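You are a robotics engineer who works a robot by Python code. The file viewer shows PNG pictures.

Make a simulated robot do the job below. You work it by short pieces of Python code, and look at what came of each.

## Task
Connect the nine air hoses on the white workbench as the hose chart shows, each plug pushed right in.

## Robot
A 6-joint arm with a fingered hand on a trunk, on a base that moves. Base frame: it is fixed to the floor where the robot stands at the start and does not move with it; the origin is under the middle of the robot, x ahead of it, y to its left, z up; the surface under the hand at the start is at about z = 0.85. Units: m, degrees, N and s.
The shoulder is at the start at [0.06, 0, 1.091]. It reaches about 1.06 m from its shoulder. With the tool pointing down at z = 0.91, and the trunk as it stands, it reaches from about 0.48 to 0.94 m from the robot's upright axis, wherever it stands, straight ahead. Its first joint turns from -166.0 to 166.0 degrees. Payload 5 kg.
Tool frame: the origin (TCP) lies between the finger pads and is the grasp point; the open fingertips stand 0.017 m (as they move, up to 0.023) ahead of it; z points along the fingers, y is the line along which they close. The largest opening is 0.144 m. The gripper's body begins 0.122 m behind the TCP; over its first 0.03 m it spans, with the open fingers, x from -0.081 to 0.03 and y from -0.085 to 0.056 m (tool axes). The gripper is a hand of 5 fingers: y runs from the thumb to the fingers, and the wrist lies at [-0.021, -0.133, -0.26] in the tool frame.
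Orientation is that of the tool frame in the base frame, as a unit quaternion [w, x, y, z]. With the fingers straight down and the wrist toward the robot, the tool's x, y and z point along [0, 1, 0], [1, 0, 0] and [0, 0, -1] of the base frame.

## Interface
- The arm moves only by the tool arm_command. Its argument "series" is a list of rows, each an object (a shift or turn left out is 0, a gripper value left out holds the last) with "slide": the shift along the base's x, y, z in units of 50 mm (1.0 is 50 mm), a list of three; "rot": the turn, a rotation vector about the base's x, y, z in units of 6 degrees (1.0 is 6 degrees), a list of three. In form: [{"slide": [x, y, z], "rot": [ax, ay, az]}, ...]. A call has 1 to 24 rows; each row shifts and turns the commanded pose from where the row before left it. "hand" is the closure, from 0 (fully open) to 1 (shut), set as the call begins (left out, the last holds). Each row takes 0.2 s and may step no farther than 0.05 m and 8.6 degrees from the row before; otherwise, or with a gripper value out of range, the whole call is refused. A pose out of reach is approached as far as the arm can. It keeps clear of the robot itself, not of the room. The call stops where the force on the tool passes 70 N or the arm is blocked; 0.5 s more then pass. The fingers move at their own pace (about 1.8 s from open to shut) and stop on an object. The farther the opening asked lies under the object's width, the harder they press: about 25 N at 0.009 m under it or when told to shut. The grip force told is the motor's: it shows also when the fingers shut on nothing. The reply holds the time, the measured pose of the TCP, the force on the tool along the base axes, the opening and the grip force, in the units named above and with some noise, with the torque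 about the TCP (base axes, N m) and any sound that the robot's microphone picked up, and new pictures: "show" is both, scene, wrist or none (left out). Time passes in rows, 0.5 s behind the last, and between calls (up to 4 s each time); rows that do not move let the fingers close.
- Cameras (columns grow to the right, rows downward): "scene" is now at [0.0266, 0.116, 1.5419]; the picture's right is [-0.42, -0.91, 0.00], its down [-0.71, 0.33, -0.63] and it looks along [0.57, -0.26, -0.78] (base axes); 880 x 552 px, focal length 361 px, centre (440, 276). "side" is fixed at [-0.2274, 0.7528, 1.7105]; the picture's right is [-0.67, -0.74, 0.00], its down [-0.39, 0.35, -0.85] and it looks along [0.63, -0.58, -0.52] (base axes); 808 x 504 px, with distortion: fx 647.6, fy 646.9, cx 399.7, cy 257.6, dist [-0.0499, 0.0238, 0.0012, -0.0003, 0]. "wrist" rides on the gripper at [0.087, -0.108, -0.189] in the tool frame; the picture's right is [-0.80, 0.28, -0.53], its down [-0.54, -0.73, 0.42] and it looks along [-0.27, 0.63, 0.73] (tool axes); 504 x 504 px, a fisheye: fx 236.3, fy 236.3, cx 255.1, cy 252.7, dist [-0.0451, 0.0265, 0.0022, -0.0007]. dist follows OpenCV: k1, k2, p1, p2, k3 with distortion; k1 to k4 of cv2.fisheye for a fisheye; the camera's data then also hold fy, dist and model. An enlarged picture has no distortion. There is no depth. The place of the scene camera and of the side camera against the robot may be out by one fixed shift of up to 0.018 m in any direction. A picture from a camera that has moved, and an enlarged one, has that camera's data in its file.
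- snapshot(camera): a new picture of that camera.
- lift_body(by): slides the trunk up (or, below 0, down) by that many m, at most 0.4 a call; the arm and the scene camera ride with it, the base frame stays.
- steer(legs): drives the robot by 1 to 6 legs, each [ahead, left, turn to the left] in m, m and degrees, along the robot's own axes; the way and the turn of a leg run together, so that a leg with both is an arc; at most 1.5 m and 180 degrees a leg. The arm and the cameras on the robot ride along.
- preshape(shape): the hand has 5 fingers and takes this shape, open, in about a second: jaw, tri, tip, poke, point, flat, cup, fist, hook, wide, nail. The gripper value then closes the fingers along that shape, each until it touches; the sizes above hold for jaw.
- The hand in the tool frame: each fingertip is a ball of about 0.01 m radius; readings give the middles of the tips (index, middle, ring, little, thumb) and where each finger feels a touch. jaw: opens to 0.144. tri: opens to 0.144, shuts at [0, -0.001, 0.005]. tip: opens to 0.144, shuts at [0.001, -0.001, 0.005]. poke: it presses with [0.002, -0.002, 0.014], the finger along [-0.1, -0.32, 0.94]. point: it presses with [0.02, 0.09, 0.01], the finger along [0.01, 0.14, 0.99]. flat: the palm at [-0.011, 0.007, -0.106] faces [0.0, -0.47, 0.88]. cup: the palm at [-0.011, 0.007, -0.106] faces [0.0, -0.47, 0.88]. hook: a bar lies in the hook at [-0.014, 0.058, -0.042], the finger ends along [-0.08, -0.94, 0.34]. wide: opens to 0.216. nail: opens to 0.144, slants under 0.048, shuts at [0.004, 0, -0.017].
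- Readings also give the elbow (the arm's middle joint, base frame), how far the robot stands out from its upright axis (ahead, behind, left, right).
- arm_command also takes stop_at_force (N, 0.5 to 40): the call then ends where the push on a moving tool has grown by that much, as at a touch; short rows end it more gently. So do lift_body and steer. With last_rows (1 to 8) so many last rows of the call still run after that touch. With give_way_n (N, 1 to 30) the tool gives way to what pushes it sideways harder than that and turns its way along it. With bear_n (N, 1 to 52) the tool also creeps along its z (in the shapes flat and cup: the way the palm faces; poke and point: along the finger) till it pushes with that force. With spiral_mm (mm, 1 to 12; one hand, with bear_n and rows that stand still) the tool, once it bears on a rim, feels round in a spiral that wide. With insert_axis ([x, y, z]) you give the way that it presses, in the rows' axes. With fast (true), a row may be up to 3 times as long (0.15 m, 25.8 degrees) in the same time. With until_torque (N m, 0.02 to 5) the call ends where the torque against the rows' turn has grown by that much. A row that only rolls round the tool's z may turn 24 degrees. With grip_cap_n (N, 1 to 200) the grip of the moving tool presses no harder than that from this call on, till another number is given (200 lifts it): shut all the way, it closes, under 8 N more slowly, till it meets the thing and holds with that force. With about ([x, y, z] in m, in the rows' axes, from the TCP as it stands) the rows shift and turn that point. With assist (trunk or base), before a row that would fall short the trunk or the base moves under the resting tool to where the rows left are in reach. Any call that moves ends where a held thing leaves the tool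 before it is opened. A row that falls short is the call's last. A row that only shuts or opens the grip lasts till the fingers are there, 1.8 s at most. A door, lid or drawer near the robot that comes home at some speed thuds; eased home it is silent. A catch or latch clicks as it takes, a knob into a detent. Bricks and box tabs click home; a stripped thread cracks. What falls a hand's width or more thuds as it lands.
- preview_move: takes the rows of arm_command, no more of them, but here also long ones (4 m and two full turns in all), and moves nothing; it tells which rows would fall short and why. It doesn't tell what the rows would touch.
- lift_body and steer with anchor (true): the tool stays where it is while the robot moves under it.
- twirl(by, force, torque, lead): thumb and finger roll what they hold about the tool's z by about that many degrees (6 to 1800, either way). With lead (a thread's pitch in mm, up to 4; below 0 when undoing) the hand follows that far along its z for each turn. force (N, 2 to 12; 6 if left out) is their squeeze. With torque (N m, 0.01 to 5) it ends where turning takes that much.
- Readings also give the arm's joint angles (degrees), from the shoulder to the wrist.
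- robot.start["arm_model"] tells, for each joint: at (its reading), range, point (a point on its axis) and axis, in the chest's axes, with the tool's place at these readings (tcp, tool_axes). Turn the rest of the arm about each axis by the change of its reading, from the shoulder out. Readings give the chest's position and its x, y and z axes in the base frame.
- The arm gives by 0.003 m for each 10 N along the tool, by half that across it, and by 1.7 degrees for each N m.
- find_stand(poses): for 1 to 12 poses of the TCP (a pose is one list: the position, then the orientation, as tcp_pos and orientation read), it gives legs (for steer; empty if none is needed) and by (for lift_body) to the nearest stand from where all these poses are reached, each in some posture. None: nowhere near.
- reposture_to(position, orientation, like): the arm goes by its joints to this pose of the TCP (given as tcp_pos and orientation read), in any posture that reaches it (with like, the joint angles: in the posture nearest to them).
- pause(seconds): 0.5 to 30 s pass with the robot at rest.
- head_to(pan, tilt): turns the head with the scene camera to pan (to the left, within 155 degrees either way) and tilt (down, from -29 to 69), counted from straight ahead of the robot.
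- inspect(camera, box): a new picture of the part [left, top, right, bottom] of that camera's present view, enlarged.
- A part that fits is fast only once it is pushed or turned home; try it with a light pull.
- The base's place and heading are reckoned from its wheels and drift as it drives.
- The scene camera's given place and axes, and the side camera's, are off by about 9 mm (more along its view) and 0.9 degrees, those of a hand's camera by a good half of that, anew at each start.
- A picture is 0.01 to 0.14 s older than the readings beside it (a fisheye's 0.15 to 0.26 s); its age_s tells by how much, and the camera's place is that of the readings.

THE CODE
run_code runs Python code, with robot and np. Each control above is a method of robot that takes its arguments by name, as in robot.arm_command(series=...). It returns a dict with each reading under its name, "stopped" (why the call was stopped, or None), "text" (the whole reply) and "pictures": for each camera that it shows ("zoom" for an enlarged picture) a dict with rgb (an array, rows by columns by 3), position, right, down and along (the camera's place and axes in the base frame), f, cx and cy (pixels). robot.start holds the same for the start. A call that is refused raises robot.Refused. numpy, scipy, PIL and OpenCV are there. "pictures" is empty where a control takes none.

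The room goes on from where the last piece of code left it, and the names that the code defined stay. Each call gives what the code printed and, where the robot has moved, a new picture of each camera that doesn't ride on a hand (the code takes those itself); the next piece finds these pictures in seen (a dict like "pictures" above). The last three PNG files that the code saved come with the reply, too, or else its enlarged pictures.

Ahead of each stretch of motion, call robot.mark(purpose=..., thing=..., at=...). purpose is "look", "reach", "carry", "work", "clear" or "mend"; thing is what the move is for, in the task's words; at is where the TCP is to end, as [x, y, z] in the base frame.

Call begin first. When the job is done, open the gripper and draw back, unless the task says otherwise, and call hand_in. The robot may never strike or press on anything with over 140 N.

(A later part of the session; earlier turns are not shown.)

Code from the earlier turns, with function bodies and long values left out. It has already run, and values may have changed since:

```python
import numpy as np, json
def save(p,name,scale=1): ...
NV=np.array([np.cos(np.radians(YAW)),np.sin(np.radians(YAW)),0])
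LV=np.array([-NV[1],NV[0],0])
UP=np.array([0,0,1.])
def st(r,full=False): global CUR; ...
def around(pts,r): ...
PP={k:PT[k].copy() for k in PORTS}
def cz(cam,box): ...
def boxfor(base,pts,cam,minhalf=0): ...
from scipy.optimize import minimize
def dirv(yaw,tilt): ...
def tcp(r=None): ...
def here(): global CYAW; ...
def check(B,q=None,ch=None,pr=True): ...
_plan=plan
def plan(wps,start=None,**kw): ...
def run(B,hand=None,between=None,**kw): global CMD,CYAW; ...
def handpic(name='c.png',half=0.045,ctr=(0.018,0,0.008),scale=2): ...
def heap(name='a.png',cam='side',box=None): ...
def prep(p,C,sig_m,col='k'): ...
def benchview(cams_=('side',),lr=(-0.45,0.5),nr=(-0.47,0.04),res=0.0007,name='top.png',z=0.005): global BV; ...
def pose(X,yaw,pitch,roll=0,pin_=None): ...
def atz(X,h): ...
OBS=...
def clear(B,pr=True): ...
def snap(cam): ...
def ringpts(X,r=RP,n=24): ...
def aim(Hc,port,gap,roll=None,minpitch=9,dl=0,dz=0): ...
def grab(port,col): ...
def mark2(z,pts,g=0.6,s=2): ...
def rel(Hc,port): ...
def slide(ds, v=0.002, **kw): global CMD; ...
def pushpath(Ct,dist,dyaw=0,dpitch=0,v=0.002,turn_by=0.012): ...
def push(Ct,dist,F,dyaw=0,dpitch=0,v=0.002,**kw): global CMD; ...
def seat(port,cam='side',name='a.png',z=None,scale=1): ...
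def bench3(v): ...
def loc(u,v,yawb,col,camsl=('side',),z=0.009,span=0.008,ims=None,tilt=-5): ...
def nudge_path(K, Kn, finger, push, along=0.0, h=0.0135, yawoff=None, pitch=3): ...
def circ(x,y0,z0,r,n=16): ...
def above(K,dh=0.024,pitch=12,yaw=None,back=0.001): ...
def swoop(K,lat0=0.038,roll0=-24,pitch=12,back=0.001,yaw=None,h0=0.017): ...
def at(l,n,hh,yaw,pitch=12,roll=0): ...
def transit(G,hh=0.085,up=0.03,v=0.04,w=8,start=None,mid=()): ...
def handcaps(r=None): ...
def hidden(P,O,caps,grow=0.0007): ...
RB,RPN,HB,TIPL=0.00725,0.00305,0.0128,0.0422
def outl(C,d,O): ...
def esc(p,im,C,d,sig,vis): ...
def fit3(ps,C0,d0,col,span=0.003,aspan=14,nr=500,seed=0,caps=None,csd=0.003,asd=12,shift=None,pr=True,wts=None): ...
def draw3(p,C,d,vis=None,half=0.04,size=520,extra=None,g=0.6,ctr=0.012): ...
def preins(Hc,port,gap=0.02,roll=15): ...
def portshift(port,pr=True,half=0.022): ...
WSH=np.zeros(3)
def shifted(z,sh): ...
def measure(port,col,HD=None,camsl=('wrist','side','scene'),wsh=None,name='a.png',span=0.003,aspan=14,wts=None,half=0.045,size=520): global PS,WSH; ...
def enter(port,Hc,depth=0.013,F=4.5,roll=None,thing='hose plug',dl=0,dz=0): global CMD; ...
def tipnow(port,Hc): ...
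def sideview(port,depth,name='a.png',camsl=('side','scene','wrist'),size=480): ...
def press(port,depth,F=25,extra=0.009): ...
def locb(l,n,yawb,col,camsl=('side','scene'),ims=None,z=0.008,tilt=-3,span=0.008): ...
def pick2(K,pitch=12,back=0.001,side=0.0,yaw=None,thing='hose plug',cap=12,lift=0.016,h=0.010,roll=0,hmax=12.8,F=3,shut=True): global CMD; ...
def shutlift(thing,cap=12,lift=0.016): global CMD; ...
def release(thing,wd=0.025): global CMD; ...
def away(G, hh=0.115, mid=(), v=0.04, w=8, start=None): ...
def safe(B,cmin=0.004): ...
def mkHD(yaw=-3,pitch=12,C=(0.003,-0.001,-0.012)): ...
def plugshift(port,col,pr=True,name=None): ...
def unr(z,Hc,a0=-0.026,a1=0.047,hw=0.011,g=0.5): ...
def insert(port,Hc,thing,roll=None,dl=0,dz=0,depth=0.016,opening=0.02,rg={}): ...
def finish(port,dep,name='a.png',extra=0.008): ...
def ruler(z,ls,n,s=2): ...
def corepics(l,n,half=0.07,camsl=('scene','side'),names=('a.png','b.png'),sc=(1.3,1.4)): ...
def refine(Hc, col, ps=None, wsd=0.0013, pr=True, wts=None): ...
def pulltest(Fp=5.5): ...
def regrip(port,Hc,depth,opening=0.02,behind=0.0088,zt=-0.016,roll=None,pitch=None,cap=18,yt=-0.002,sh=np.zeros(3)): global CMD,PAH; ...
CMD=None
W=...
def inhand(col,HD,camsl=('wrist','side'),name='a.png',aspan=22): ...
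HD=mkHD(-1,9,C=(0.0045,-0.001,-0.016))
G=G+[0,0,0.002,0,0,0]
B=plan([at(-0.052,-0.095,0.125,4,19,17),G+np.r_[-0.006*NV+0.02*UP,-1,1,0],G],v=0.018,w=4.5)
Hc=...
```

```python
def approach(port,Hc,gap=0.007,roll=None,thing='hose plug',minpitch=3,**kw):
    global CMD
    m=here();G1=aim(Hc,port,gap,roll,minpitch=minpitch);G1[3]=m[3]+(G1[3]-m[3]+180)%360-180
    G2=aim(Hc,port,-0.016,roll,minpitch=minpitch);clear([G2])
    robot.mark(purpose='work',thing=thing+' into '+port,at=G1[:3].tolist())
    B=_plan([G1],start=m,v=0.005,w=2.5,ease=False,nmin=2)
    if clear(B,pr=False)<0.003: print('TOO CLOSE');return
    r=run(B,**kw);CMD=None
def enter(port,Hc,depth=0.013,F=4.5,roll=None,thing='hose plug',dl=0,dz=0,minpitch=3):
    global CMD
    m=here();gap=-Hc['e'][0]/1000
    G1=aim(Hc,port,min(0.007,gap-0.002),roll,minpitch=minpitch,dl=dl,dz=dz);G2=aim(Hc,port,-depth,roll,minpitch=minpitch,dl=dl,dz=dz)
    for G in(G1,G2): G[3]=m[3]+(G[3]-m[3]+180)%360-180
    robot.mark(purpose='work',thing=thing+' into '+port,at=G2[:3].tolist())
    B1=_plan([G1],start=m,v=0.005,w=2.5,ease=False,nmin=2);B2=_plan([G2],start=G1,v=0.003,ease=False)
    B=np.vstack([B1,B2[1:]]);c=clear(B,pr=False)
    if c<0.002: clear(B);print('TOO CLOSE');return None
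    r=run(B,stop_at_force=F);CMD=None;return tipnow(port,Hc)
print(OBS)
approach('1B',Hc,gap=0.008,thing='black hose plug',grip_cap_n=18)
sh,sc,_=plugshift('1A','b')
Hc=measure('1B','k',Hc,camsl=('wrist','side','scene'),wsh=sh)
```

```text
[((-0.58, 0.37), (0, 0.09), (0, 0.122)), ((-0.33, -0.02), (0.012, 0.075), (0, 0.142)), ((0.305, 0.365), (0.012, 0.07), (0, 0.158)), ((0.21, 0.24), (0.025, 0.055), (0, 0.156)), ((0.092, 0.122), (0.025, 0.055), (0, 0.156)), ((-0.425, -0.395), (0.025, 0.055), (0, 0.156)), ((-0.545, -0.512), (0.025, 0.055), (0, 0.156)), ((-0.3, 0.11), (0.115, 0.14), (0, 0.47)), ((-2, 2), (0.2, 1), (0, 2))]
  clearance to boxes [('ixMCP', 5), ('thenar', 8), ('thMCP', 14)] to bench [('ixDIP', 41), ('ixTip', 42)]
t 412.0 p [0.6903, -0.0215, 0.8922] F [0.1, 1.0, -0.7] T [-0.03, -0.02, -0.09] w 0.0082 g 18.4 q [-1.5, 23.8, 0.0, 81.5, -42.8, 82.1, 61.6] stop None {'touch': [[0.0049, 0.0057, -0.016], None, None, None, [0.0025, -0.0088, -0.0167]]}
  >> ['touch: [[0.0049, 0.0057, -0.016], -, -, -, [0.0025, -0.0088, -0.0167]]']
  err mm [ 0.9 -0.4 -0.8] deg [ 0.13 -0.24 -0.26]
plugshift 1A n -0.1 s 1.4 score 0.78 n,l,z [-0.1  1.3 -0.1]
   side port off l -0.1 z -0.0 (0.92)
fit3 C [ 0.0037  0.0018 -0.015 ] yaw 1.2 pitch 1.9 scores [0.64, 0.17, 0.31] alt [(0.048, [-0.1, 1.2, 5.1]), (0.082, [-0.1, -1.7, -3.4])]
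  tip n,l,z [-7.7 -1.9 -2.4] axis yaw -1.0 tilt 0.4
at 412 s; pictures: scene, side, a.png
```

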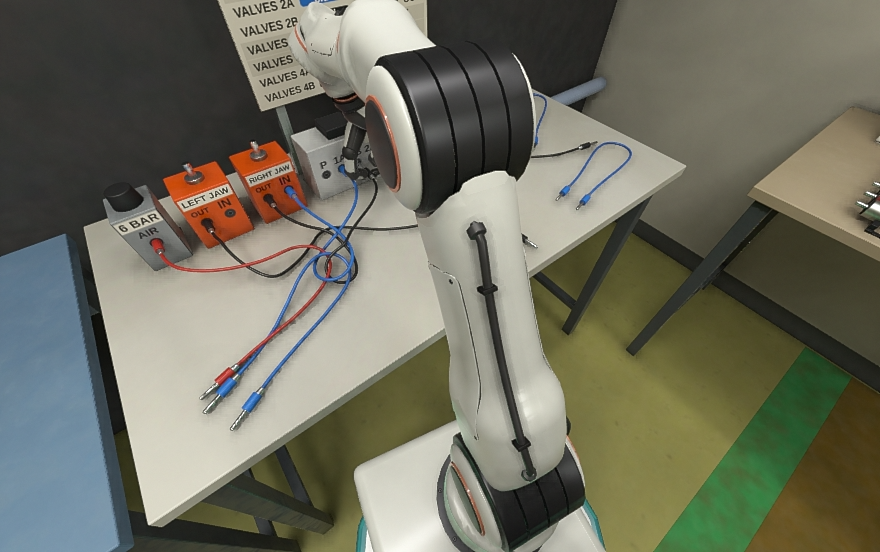

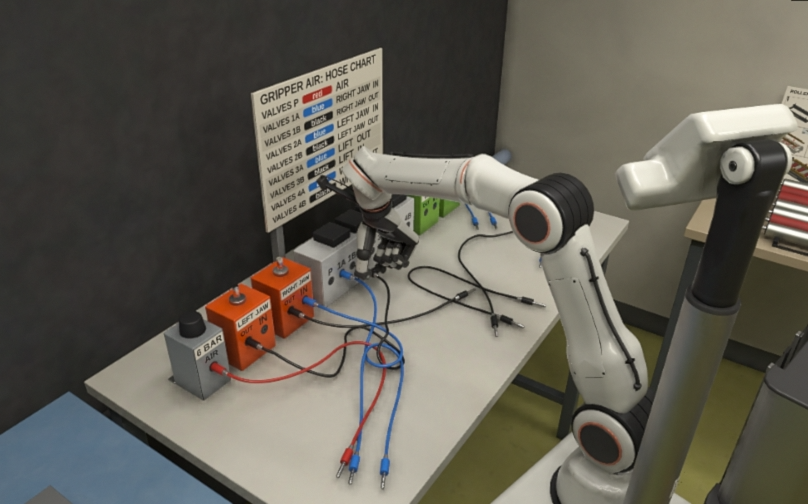

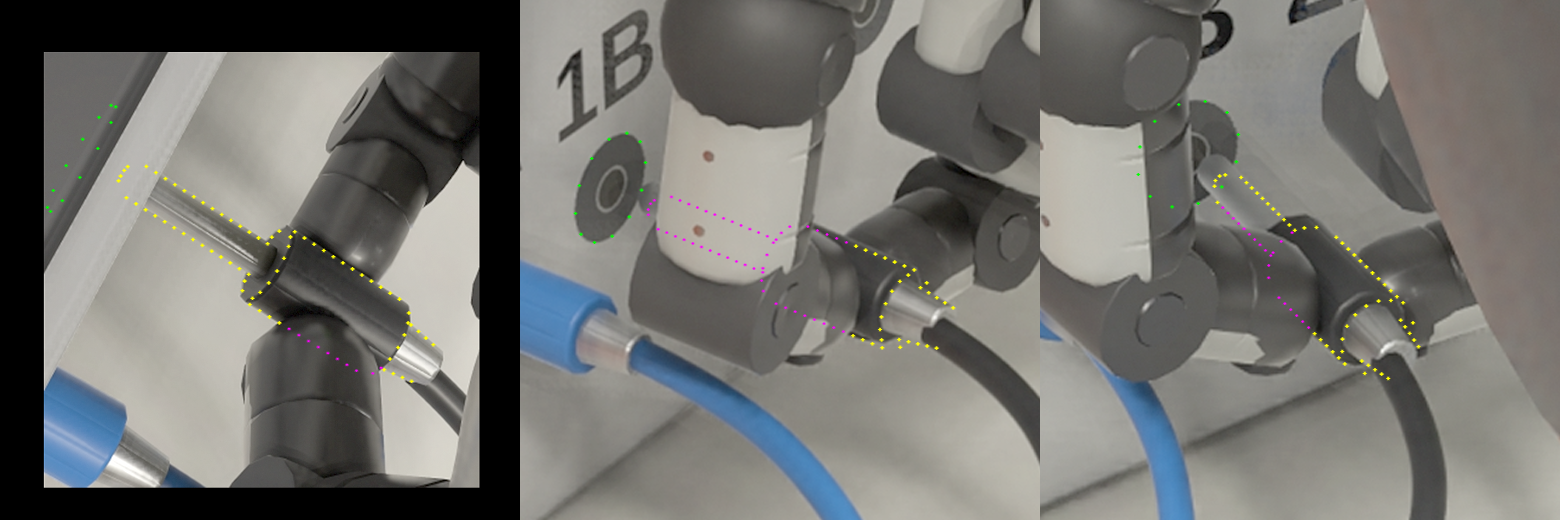

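```python
def retip(Hc,dn,dl,dz):
    Hn=dict(Hc);tip=Hc['tipw']+(dn*NV+dl*LV+dz*UP)*0.001;rear=Hc['Cw']-0.015*Hc['dw'];d=tip-rear;d/=np.linalg.norm(d);Hn['dw']=d;Hn['Cw']=rear+0.015*d;return Hn
Hn=refine(retip(Hc,-0.1,1.0,4.8),'k',wsd=0.0005);Hn['e']=rel(Hn,'1B')
save(np.vstack([unr(z,Hn,a1=0.052) for z in Hn['ps']]),'a.png',0.8)
```

```text
refine C [ 0.0046  0.0014 -0.0156] yaw -1.7 pitch -2.6 wrist shift n,l,z [0.1 0.2 0. ] scores [0.46, 0.14, 0.44]
  tip n,l,z [-6.9 -0.6  2.3] axis yaw 0.3 tilt 5.6
at 412 s; pictures: a.png
```

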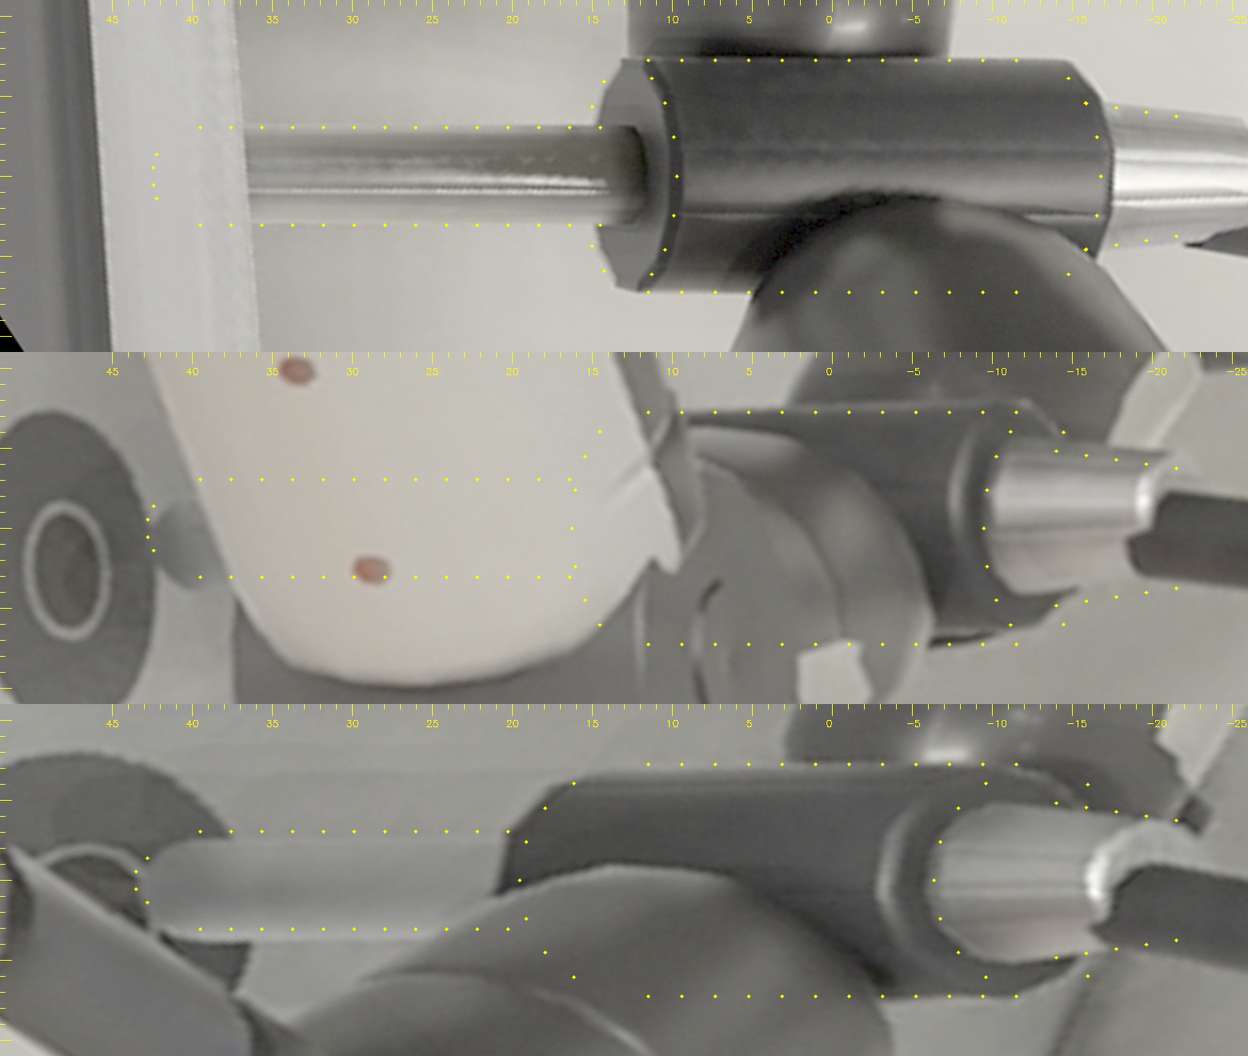

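```python
def setHc(Hn):
    p,R=tcp();s=Hn.get('dl',np.zeros(3));C,d=Hn['Cw'],Hn['dw'];Ct=R.T@(C-s-p);dt=R.T@d
    Hn=dict(Hn);Hn.update(C=Ct,d=dt,tip=Ct+TIPL*dt,yaw=float(np.degrees(np.arcsin(dt[1]))),pitch=float(np.degrees(np.arctan2(dt[2],dt[0]))),tipw=C+TIPL*d);return Hn
Hm=setHc(retip(Hn,0,-0.1,-0.8));Hm['e']=rel(Hm,'1B')
dep=insert('1B',Hm,'black hose plug',depth=0.015,rg=dict(sh=sh,zt=-0.0155));print(dep)
```

```text
tip n,l,z [-6.9 -0.7  1.5] axis yaw 0.2 tilt 4.8
t 414.6 p [0.7056, -0.0167, 0.891] F [-0.8, -0.2, 0.6] T [0.03, 0.03, -0.05] w 0.0072 g 18.6 q [-2.1, 26.9, 0.0, 77.2, -43.9, 84.6, 62.9] stop stopped in row 9: the force on the tool changed by as much as was asked; the commanded pose now lies on the row's line, as far along as the tool got {'touch': [[0.0037, 0.0057, -0.0157], None, None, None, [0.0026, -0.0078, -0.0174]]}
  >> ['touch: [[0.0037, 0.0057, -0.0157], -, -, -, [0.0026, -0.0078, -0.0174]]']
  tip n,l,z [ 8.8 -1.3  0.2] F n,l,z [-0.8 -0.   0.6]
NOT IN
None
at 415 s; pictures: scene, side, a.png
```

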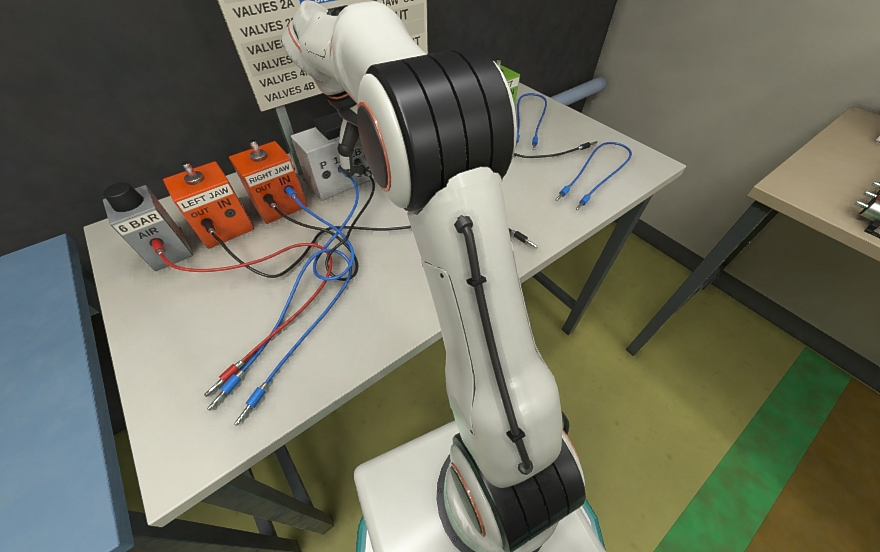

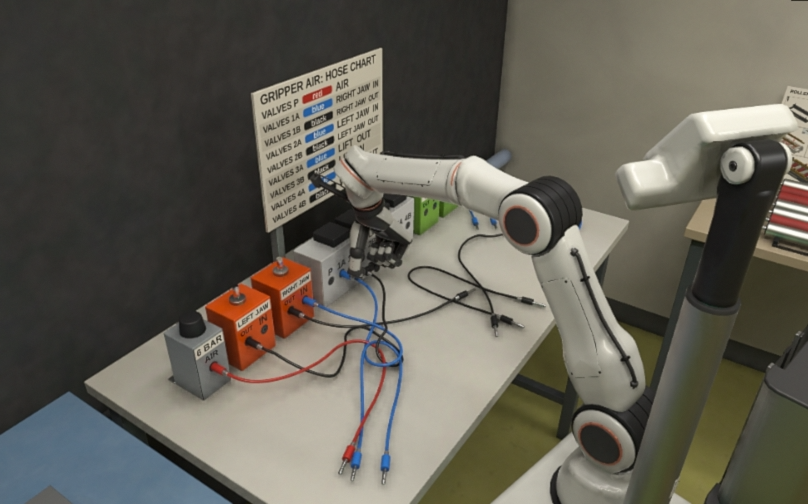

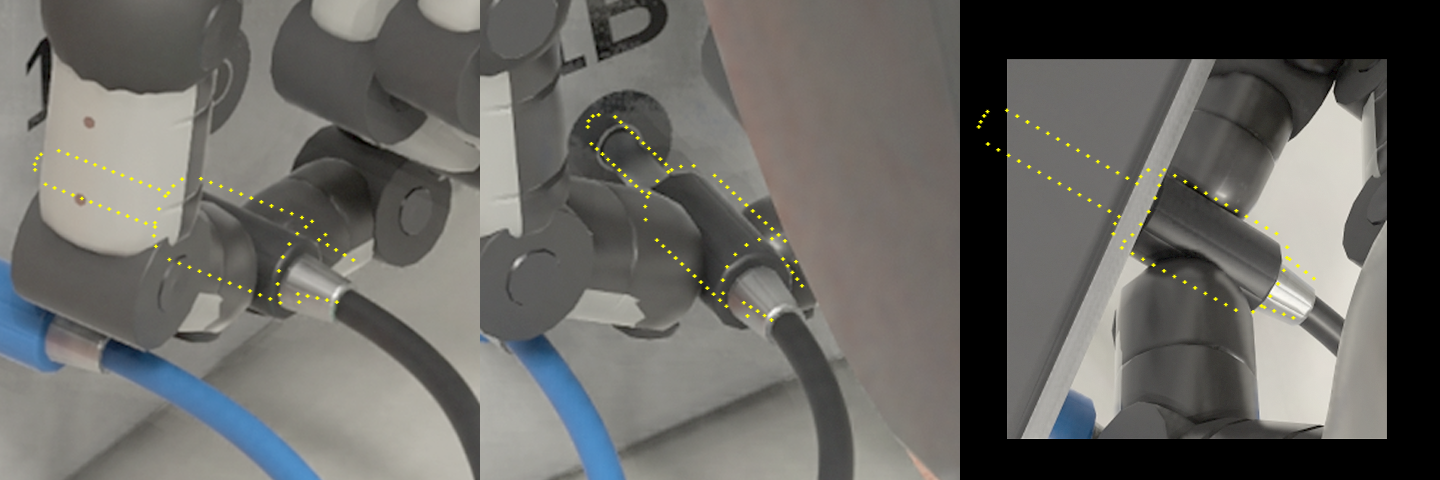

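```python
def inport(port,col,depth0,camsl=('wrist','side','scene'),wsh=np.zeros(3),name='a.png'):
    # plug with its pin in the port: fit depth, tilt and yaw about a point just inside the mouth
    ps=[];C0=PP[port]+(depth0-TIPL)*NV;caps=handcaps()
    for cam in camsl:
        base=snap(cam);z=cz(cam,boxfor(base,around(np.array([C0-0.02*NV,C0+0.03*NV]),0.016),cam,30));ps.append(shifted(z,wsh) if cam=='wrist' else z)
    def un(x):
        d=NV+(x[1]*LV+x[2]*UP)/35;d/=np.linalg.norm(d);return PP[port]+0.003*NV+(depth0+x[0]*0.001-0.003-TIPL)*d,d
    res=[]
    ims={s:[prep(z,C0,s*0.8,col) for z in ps] for s in(0.0007,0.0003)}
    vis=[]
    for z in ps:
        P=outl(C0,NV,z['position'])[0];v=C0-z['position'];v/=np.linalg.norm(v)
        vis.append(~hidden(P,z['position'],caps)&((P-PP[port])@NV<-0.002-max(0,-(v@NV))*0.075))
    f=lambda x,s:-sum(esc(z,im,*un(x),s,vi) for z,im,vi in zip(ps,ims[s],vis))
    g=sorted(([a,b,c] for a in np.arange(-4,4.1,2) for b in np.arange(-4,4.1,2) for c in np.arange(-6,6.1,2)),key=lambda x:f(x,0.0007))[:4]
    for x in g:
        for s in(0.0007,0.0003):
            x=minimize(f,x,args=(s,),method='Nelder-Mead',options=dict(initial_simplex=np.vstack([x,x+np.eye(3)*0.8]),xatol=0.03,fatol=2e-4)).x
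        res.append((f(x,0.0003),x))
    res.sort(key=lambda t:t[0]);x=res[0][1];C,d=un(x)
    print('inport depth %.1f yaw %.1f tilt %.1f'%(depth0*1000+x[0],np.degrees(np.arcsin(d@LV)),np.degrees(np.arcsin(d[2]))),'centre off l,z',(np.array([LV,UP])@(C-PP[port])*1000).round(1),[round(-r[0],2) for r in res])
    if name: save(np.hstack([draw3(z,C,d,v,half=0.04,size=500,ctr=0.005) for z,v in zip(ps,vis)]),name)
    return depth0+x[0]*0.001,C,d
sh,sc,_=plugshift('1A','b',name='b.png')
dep,Cw,dw=inport('1B','k',0.0088,wsh=sh if sc>0.4 else WSH)
p,R=tcp();print('plug centre in tool',R.T@(Cw+sh-p),here(),CUR['touch'])
```

```text
plugshift 1A n -2.1 s 1.7 score 0.83 n,l,z [-2.   1.7  0.5]
inport depth 10.8 yaw -0.3 tilt 5.2 centre off l,z [ 0.2 -3.1] [np.float64(0.57), np.float64(0.57), np.float64(0.56), np.float64(0.56)]
plug centre in tool [ 0.0046 -0.0005 -0.0155] [ 0.7056 -0.0167  0.891  11.5951  2.7746 17.9946] [[0.0037, 0.0057, -0.0157], None, None, None, [0.0026, -0.0078, -0.0174]]
at 415 s; pictures: b.png, a.png
```

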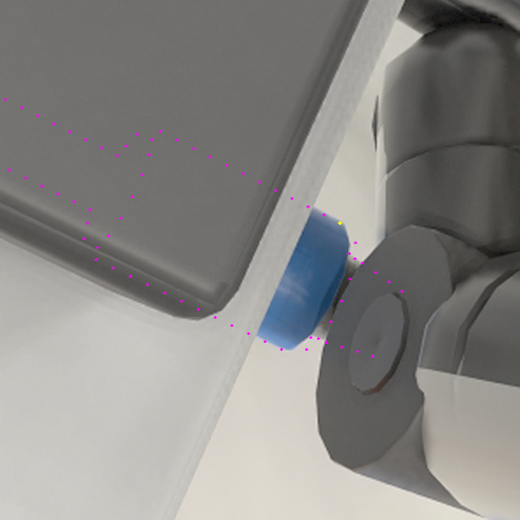

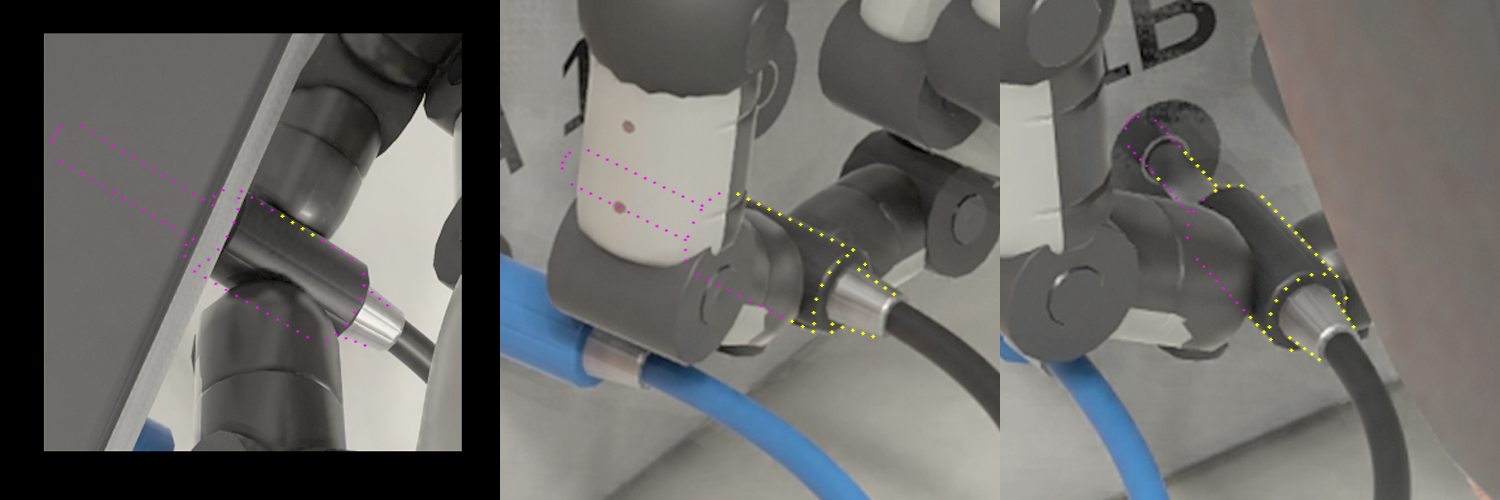

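```python
m=here();p,R=tcp();Ct=R.T@(Cw+sh-p);X0=p+R@Ct
G1=pose(X0+0.0034*UP,m[3],m[4],m[5]+2,pin_=Ct);G2=pose(X0+0.0032*UP+0.0062*NV,m[3],m[4]+1,m[5]+2,pin_=Ct)
B=np.vstack([_plan([G1],start=m,v=0.002,ease=False),_plan([G2],start=G1,v=0.002,ease=False)[1:]]);clear(B)
robot.mark(purpose='work',thing='black hose plug into 1B',at=G2[:3].tolist())
r=run(B,stop_at_force=7);CMD=None
p,R=tcp();print((np.array([NV,LV,UP])@(p+R@Ct-X0)*1000).round(1))
dep,Cw,dw=inport('1B','k',0.015,camsl=('side','scene'))
```

```text
clearance to boxes [('ixMCP', 9), ('thenar', 10), ('thMCP', 15)] to bench [('ixDIP', 39), ('ixTip', 40)]
t 416.2 p [0.7127, -0.0136, 0.8931] F [-4.3, -2.4, -1.9] T [0.03, 0.02, -0.08] w 0.0063 g 18.2 q [-1.2, 27.6, 0.0, 75.5, -41.3, 84.8, 61.6] stop None {'touch': [[0.006, 0.0067, -0.0169], None, None, None, [0.0018, -0.0082, -0.0172]]}
  >> ['touch: [[0.006, 0.0067, -0.0169], -, -, -, [0.0018, -0.0082, -0.0172]]']
  err mm [ 0.9  1.1 -1.2] deg [-0.21 -0.1   0.25]
[7.3 0.8 2. ]
inport depth 19.2 yaw 0.4 tilt 4.6 centre off l,z [-0.2 -2.1] [np.float64(0.45), np.float64(0.45), np.float64(0.44), np.float64(0.43)]
at 416 s; pictures: scene, side, a.png
```

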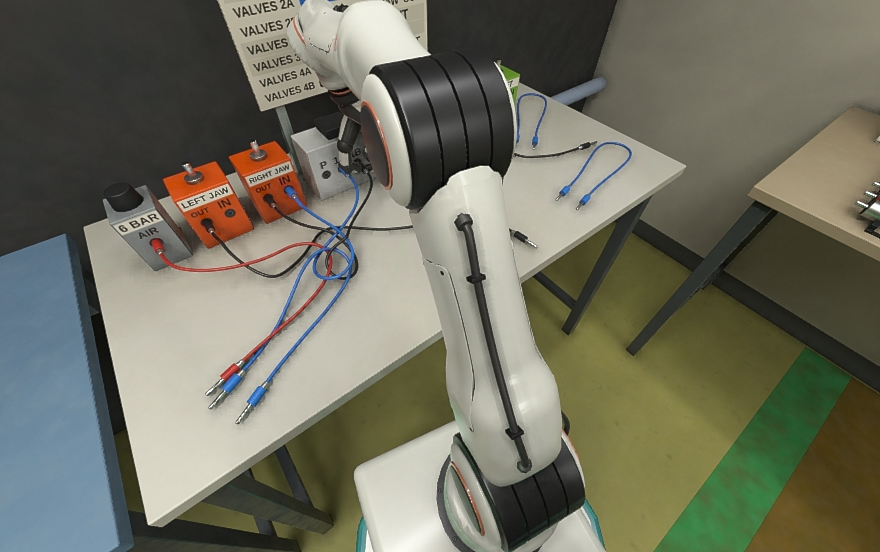

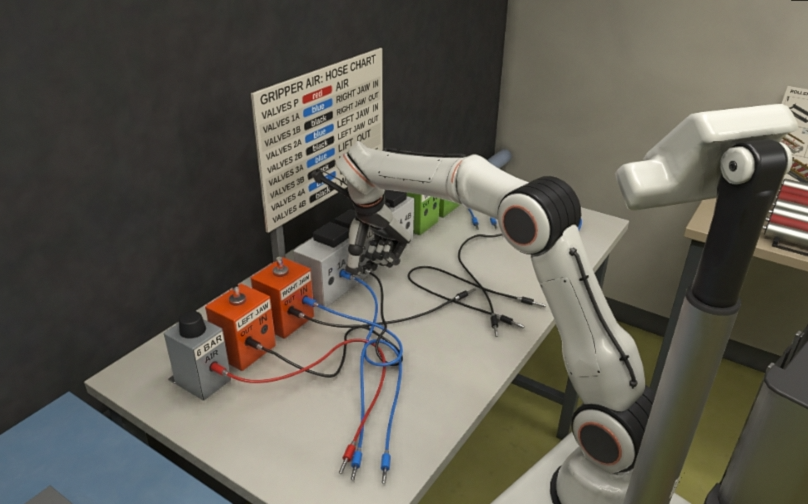

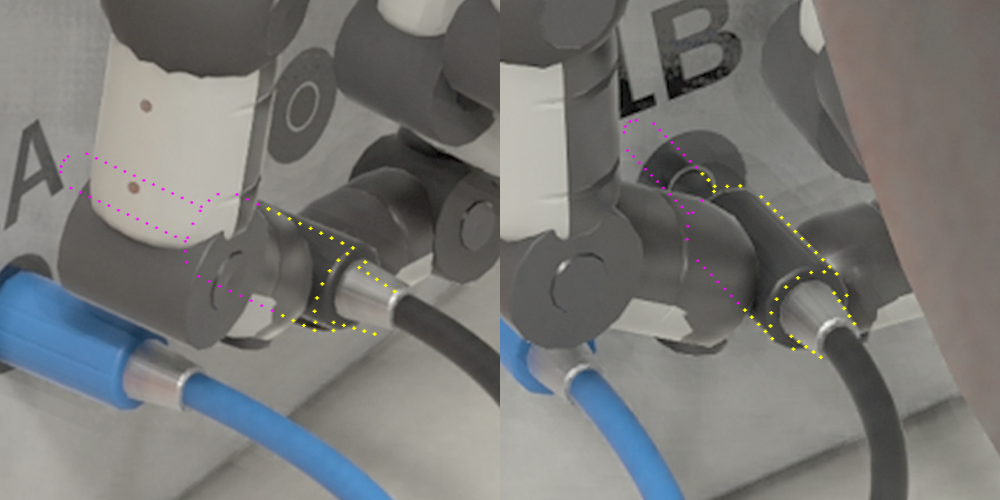

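```python
dep=0.0168
r=regrip('1B',Hm,dep,sh=np.array([0,0,0])+0.0013*LV,zt=-0.0165,roll=19,pitch=10)
sideview('1B',dep,name='b.png')
```

```text
t 419.9 p [0.6938, -0.0201, 0.8937] F [0.3, 1.0, 0.1] T [-0.02, -0.02, 0.02] w 0.021 g 0.0 q [-0.9, 19.6, 0.0, 87.9, -38.8, 72.7, 70.4] stop None {}
  err mm [-1.3  0.5  1.6] deg [ 0.13  0.01 -0.07]
t 421.6 p [0.6933, -0.0209, 0.8946] F [-3.8, -1.0, 0.3] T [0.01, 0.01, -0.1] w 0.0019 g 17.2 q [-0.8, 19.6, 0.0, 87.9, -38.7, 72.8, 70.5] stop None {'touch': [[0.0109, 0.0031, -0.0145], None, None, None, [0.0052, -0.0058, -0.0167]]}
  tips [0.008, 0.0093, -0.0146] [0.0041, -0.0138, -0.0176] ['touch: [[0.0109, 0.0031, -0.0145], -, -, -, [0.0052, -0.0058, -0.0167]]']
  port axis in tool [ 0.0054 -0.0011 -0.0138]
at 422 s; pictures: scene, side, b.png
```

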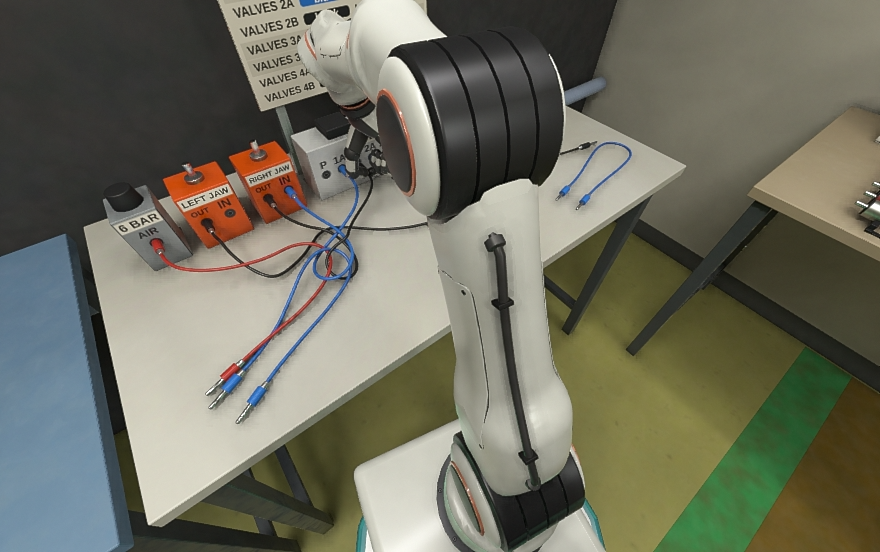

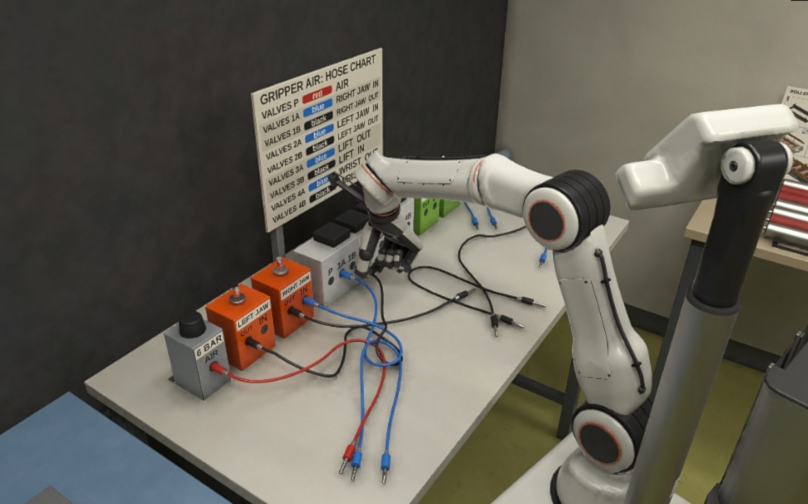

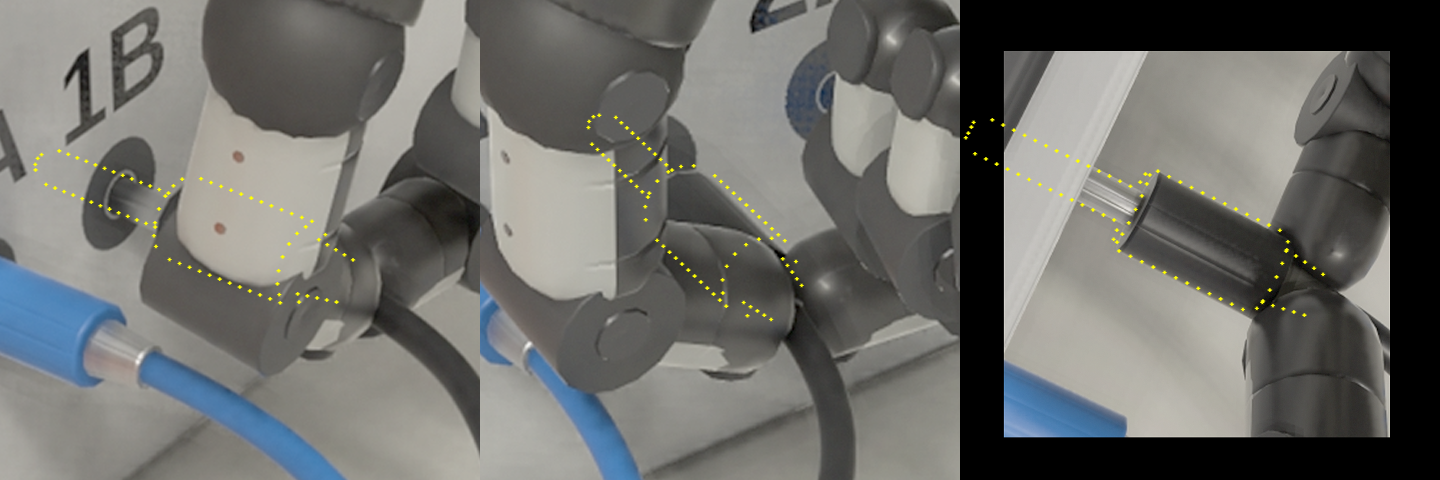

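```python
r=slide([(0.001,0,0.0016)],v=0.002)
sn=finish('1B',dep,extra=0.008)
```

```text
t 422.1 p [0.6939, -0.0214, 0.894] F [-3.8, -1.0, -0.7] T [0.04, -0.01, -0.1] w 0.0017 g 18.0 q [-0.7, 19.7, 0.0, 87.7, -38.8, 73.0, 70.3] stop None {'touch': [[0.0102, 0.0027, -0.0136], None, None, None, [0.0056, -0.0058, -0.0151]]}
  >> ['touch: [[0.0102, 0.0027, -0.0136], -, -, -, [0.0056, -0.0058, -0.0151]]']
  err mm [-0.4 -0.7 -2.2] deg [0. 0. 0.]
  moved n,l,z [ 0.5 -0.6 -0.6] F n,l,z [-3.9 -0.1 -0.7]
t 423.8 p [0.7081, -0.0187, 0.8951] F [-22.5, -6.2, -0.5] T [0.11, -0.25, -0.24] w 0.0013 g 18.0 q [-1.1, 22.2, 0.0, 84.3, -39.3, 74.1, 70.3] stop None {'touch': [[0.0107, 0.0038, -0.0143], None, None, None, [0.0037, -0.006, -0.0149]], 'heard': 'snap'}
  >> ['touch: [[0.0107, 0.0038, -0.0143], -, -, -, [0.0037, -0.006, -0.0149]]', 'heard: snap']
  err mm [-5.9 -2.   1.1] deg [-0.21  0.18 -0.11]
  moved n,l,z [14.4 -0.6  1.1] F n,l,z [-23.3  -0.9  -0.5]
  pinch n -34.0
snap True
t 425.0 p [0.7051, -0.0186, 0.8961] F [7.9, 0.5, -0.2] T [-0.03, 0.16, -0.06] w 0.0009 g 17.5 q [-1.1, 21.0, 0.0, 85.7, -39.1, 73.2, 70.3] stop None {'touch': [[0.0089, 0.0034, -0.0136], None, None, None, [0.0056, -0.0061, -0.0153]]}
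  >> ['touch: [[0.0089, 0.0034, -0.0136], -, -, -, [0.0056, -0.0061, -0.0153]]']
  err mm [9.6 3.1 1. ] deg [ 0.6   0.3  -0.31]
  moved n,l,z [-2.9  0.8  1. ] F n,l,z [ 7.8 -1.3 -0.2]
pull 7.8
at 425 s; pictures: scene, side, a.png
```

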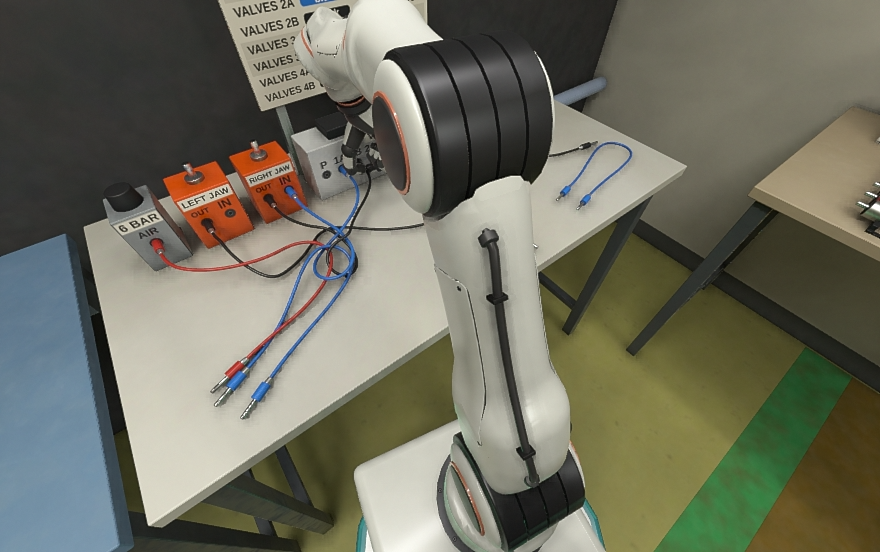

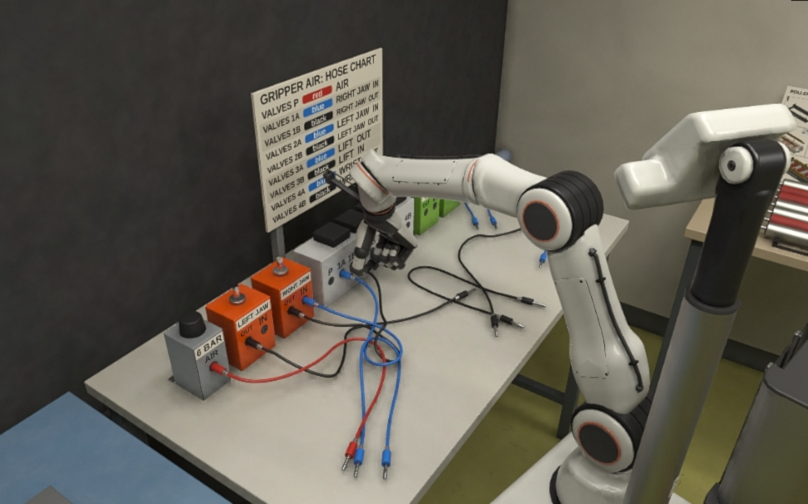

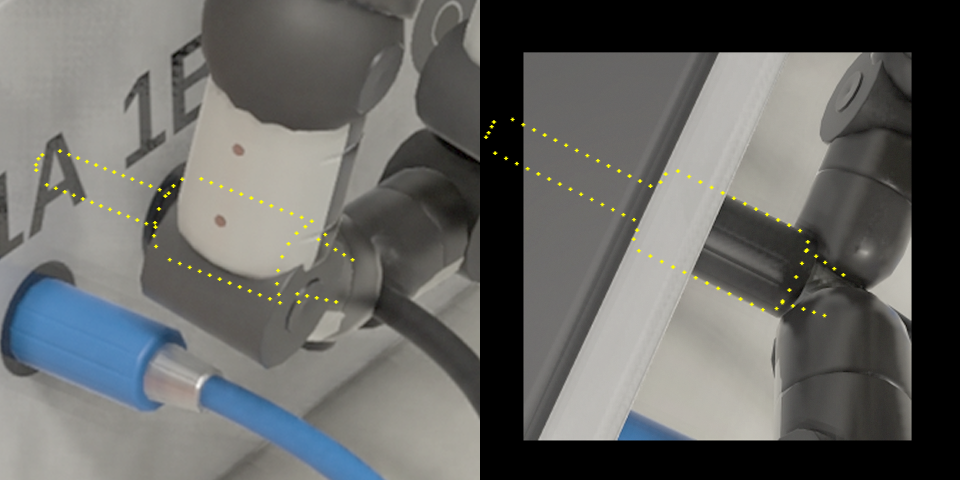

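```python
release('black hose plug in VALVES 1B')
o=benchview(('side',),(-0.3,0.42),(-0.46,0.03),0.0006)
corepics(0.07,-0.18,half=0.11,camsl=('scene',),names=('a.png',),sc=(1.2,))
corepics(0.28,-0.30,half=0.06,camsl=('scene',),names=('b.png',),sc=(1.0,))
```

```text
t 427.4 p [0.7066, -0.0194, 0.8958] F [0.3, 0.6, -0.8] T [0.03, 0.02, 0.03] w 0.0265 g 0.1 q [-1.0, 21.3, 0.0, 85.3, -39.1, 73.4, 70.0] stop None {}
  tips [0.0034, 0.0235, -0.0162] [0.0028, -0.0242, -0.018] []
at 427 s; pictures: scene, side, top0.png, a.png, b.png
```

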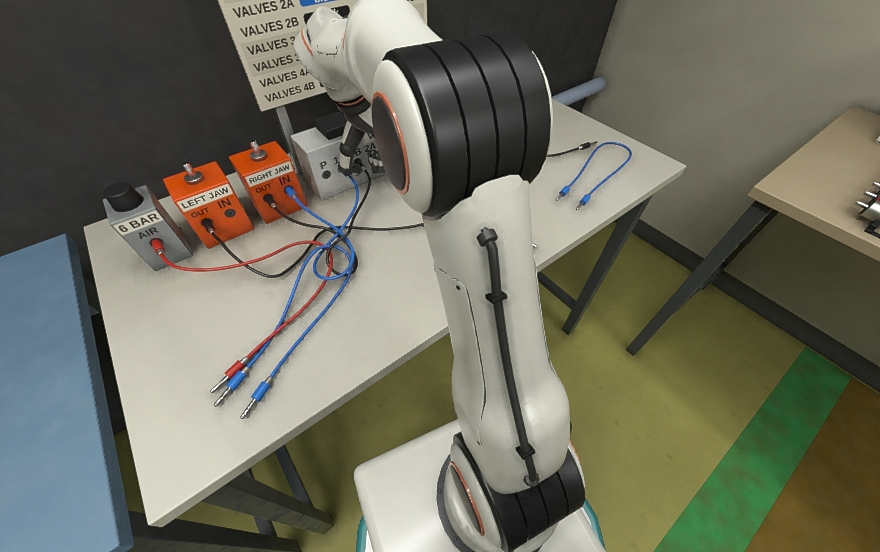

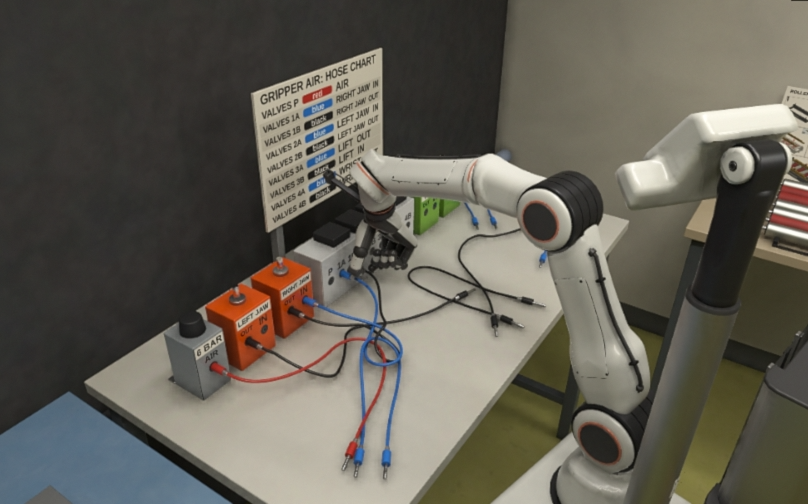

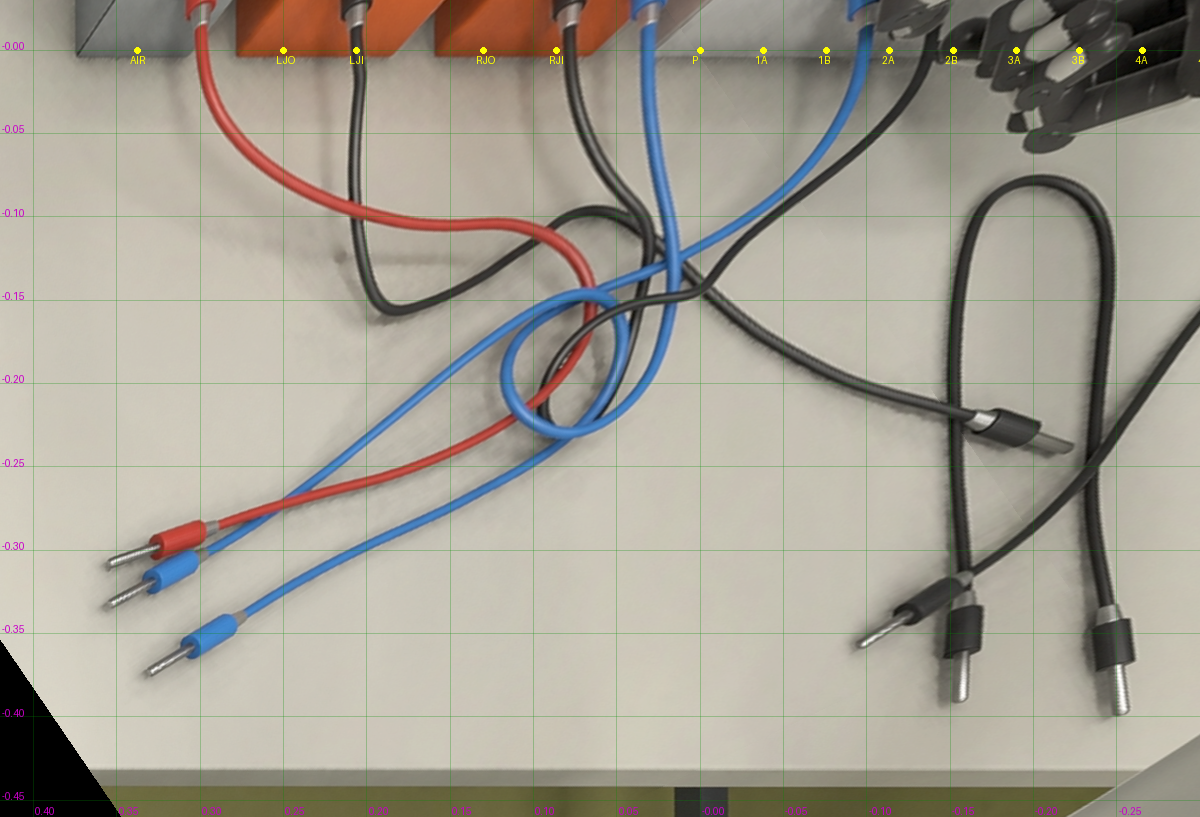

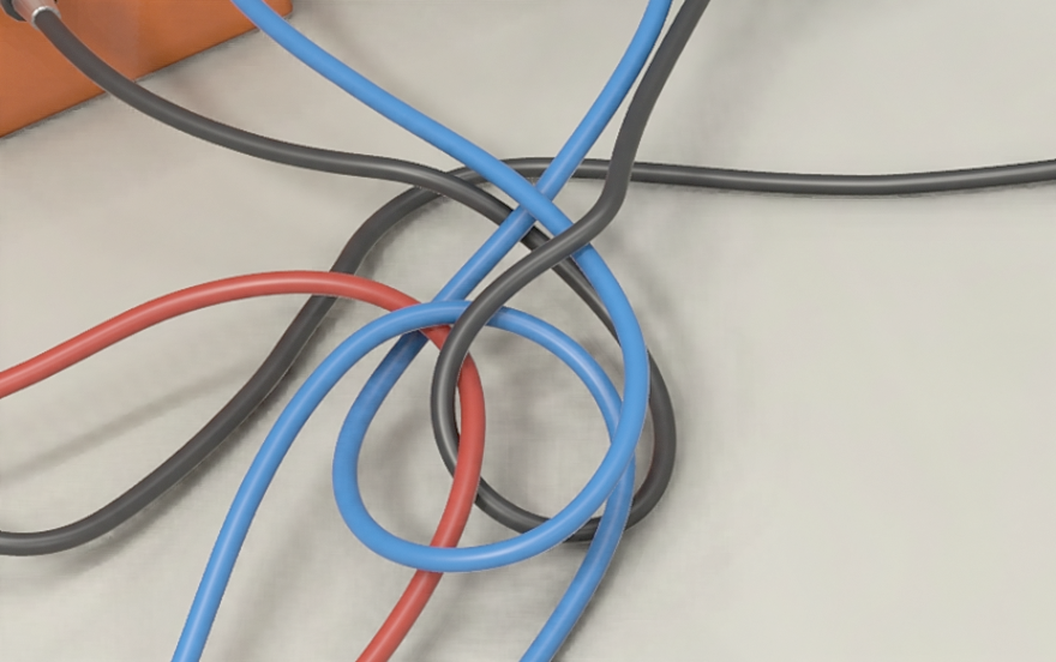

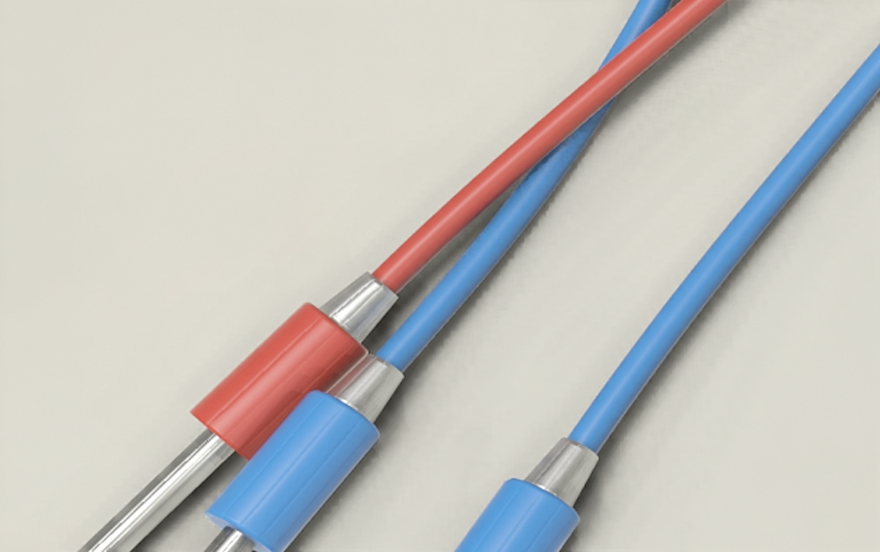

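```python
ims=[];Krb=locb(0.313,-0.293,110,'r',ims=ims,z=0.008,tilt=-5);Kb1a=locb(0.317,-0.314,118,'b',ims=ims);Kb1b=locb(0.293,-0.352,120,'b',ims=ims);save(np.vstack([np.hstack(ims[:3]),np.hstack(ims[3:])]),'b.png',1.2)
for nm,K in(('b1a',Kb1a),('b1b',Kb1b)):
    d=K[0]-Krb[0];print(nm,'ahead %.1f left %.1f'%(d@dirv(Krb[1],0)*1000,d@dirv(Krb[1]+90,0)*1000))
Ga=pose(atz(Krb[0]-0.0215*dirv(Krb[1],0),0.042),Krb[1]+9,12,6)
B=away(Ga,mid=[at(0.03,-0.15,0.15,40,12,17),at(0.2,-0.225,0.14,90,12,14)]);ok=safe(B);_,Q=check(B,pr=False)
Wsw=[at(0.262,-0.325,0.052,148,12,8),at(0.155,-0.38,0.058,178,12,11),at(0.03,-0.36,0.055,205,13,15),at(-0.058,-0.30,0.045,212,14,18),at(-0.075,-0.275,0.034,212,14,18),at(-0.075,-0.274,0.023,212,14,18)]
B2=plan(Wsw,start=Ga,v=0.025,w=6);check(B2,q=Q[-1]);clear(B2)
```

```text
loc [0.3664 0.2992 0.8578] yaw 121.7 tilt -3.2 score 0.66 bench [ 0.3154 -0.2951  0.007 ]
loc [0.3471 0.2985 0.8572] yaw 131.7 tilt 1.6 score 0.65 bench [ 0.3191 -0.3141  0.0065]
loc [0.3148 0.2673 0.8572] yaw 134.6 tilt 0.1 score 0.64 bench [ 0.2961 -0.3527  0.0064]
b1a ahead 9.5 left 16.8
b1b ahead -0.1 left 60.7
rows 19 end q [-28. -16.   0. 133.  16.  42. -37.] err 0.0000 margins [136.  66.  14. 124.  88. 102.] j6min 42 maxstep 10.0 wrist n max -0.103
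  clearance to boxes [('thenar', 25), ('thTip', 25), ('thIP', 26)] to bench [('ixTip', 30), ('thTip', 34)]
PREVIEW: every row is in reach
rows 21 end q [   9.   15.    0.  100.  -26.  105. -159.] err 0.0000 margins [136.  67.  14. 137.  57.  12.] j6min 42 maxstep 10.0 wrist n max -0.178
  clearance to boxes [('wrist', 177), ('flange', 177), ('lit2', 190)] to bench [('ixDIP', 5), ('ixTip', 7)]
at 427 s; pictures: scene, side, b.png
```

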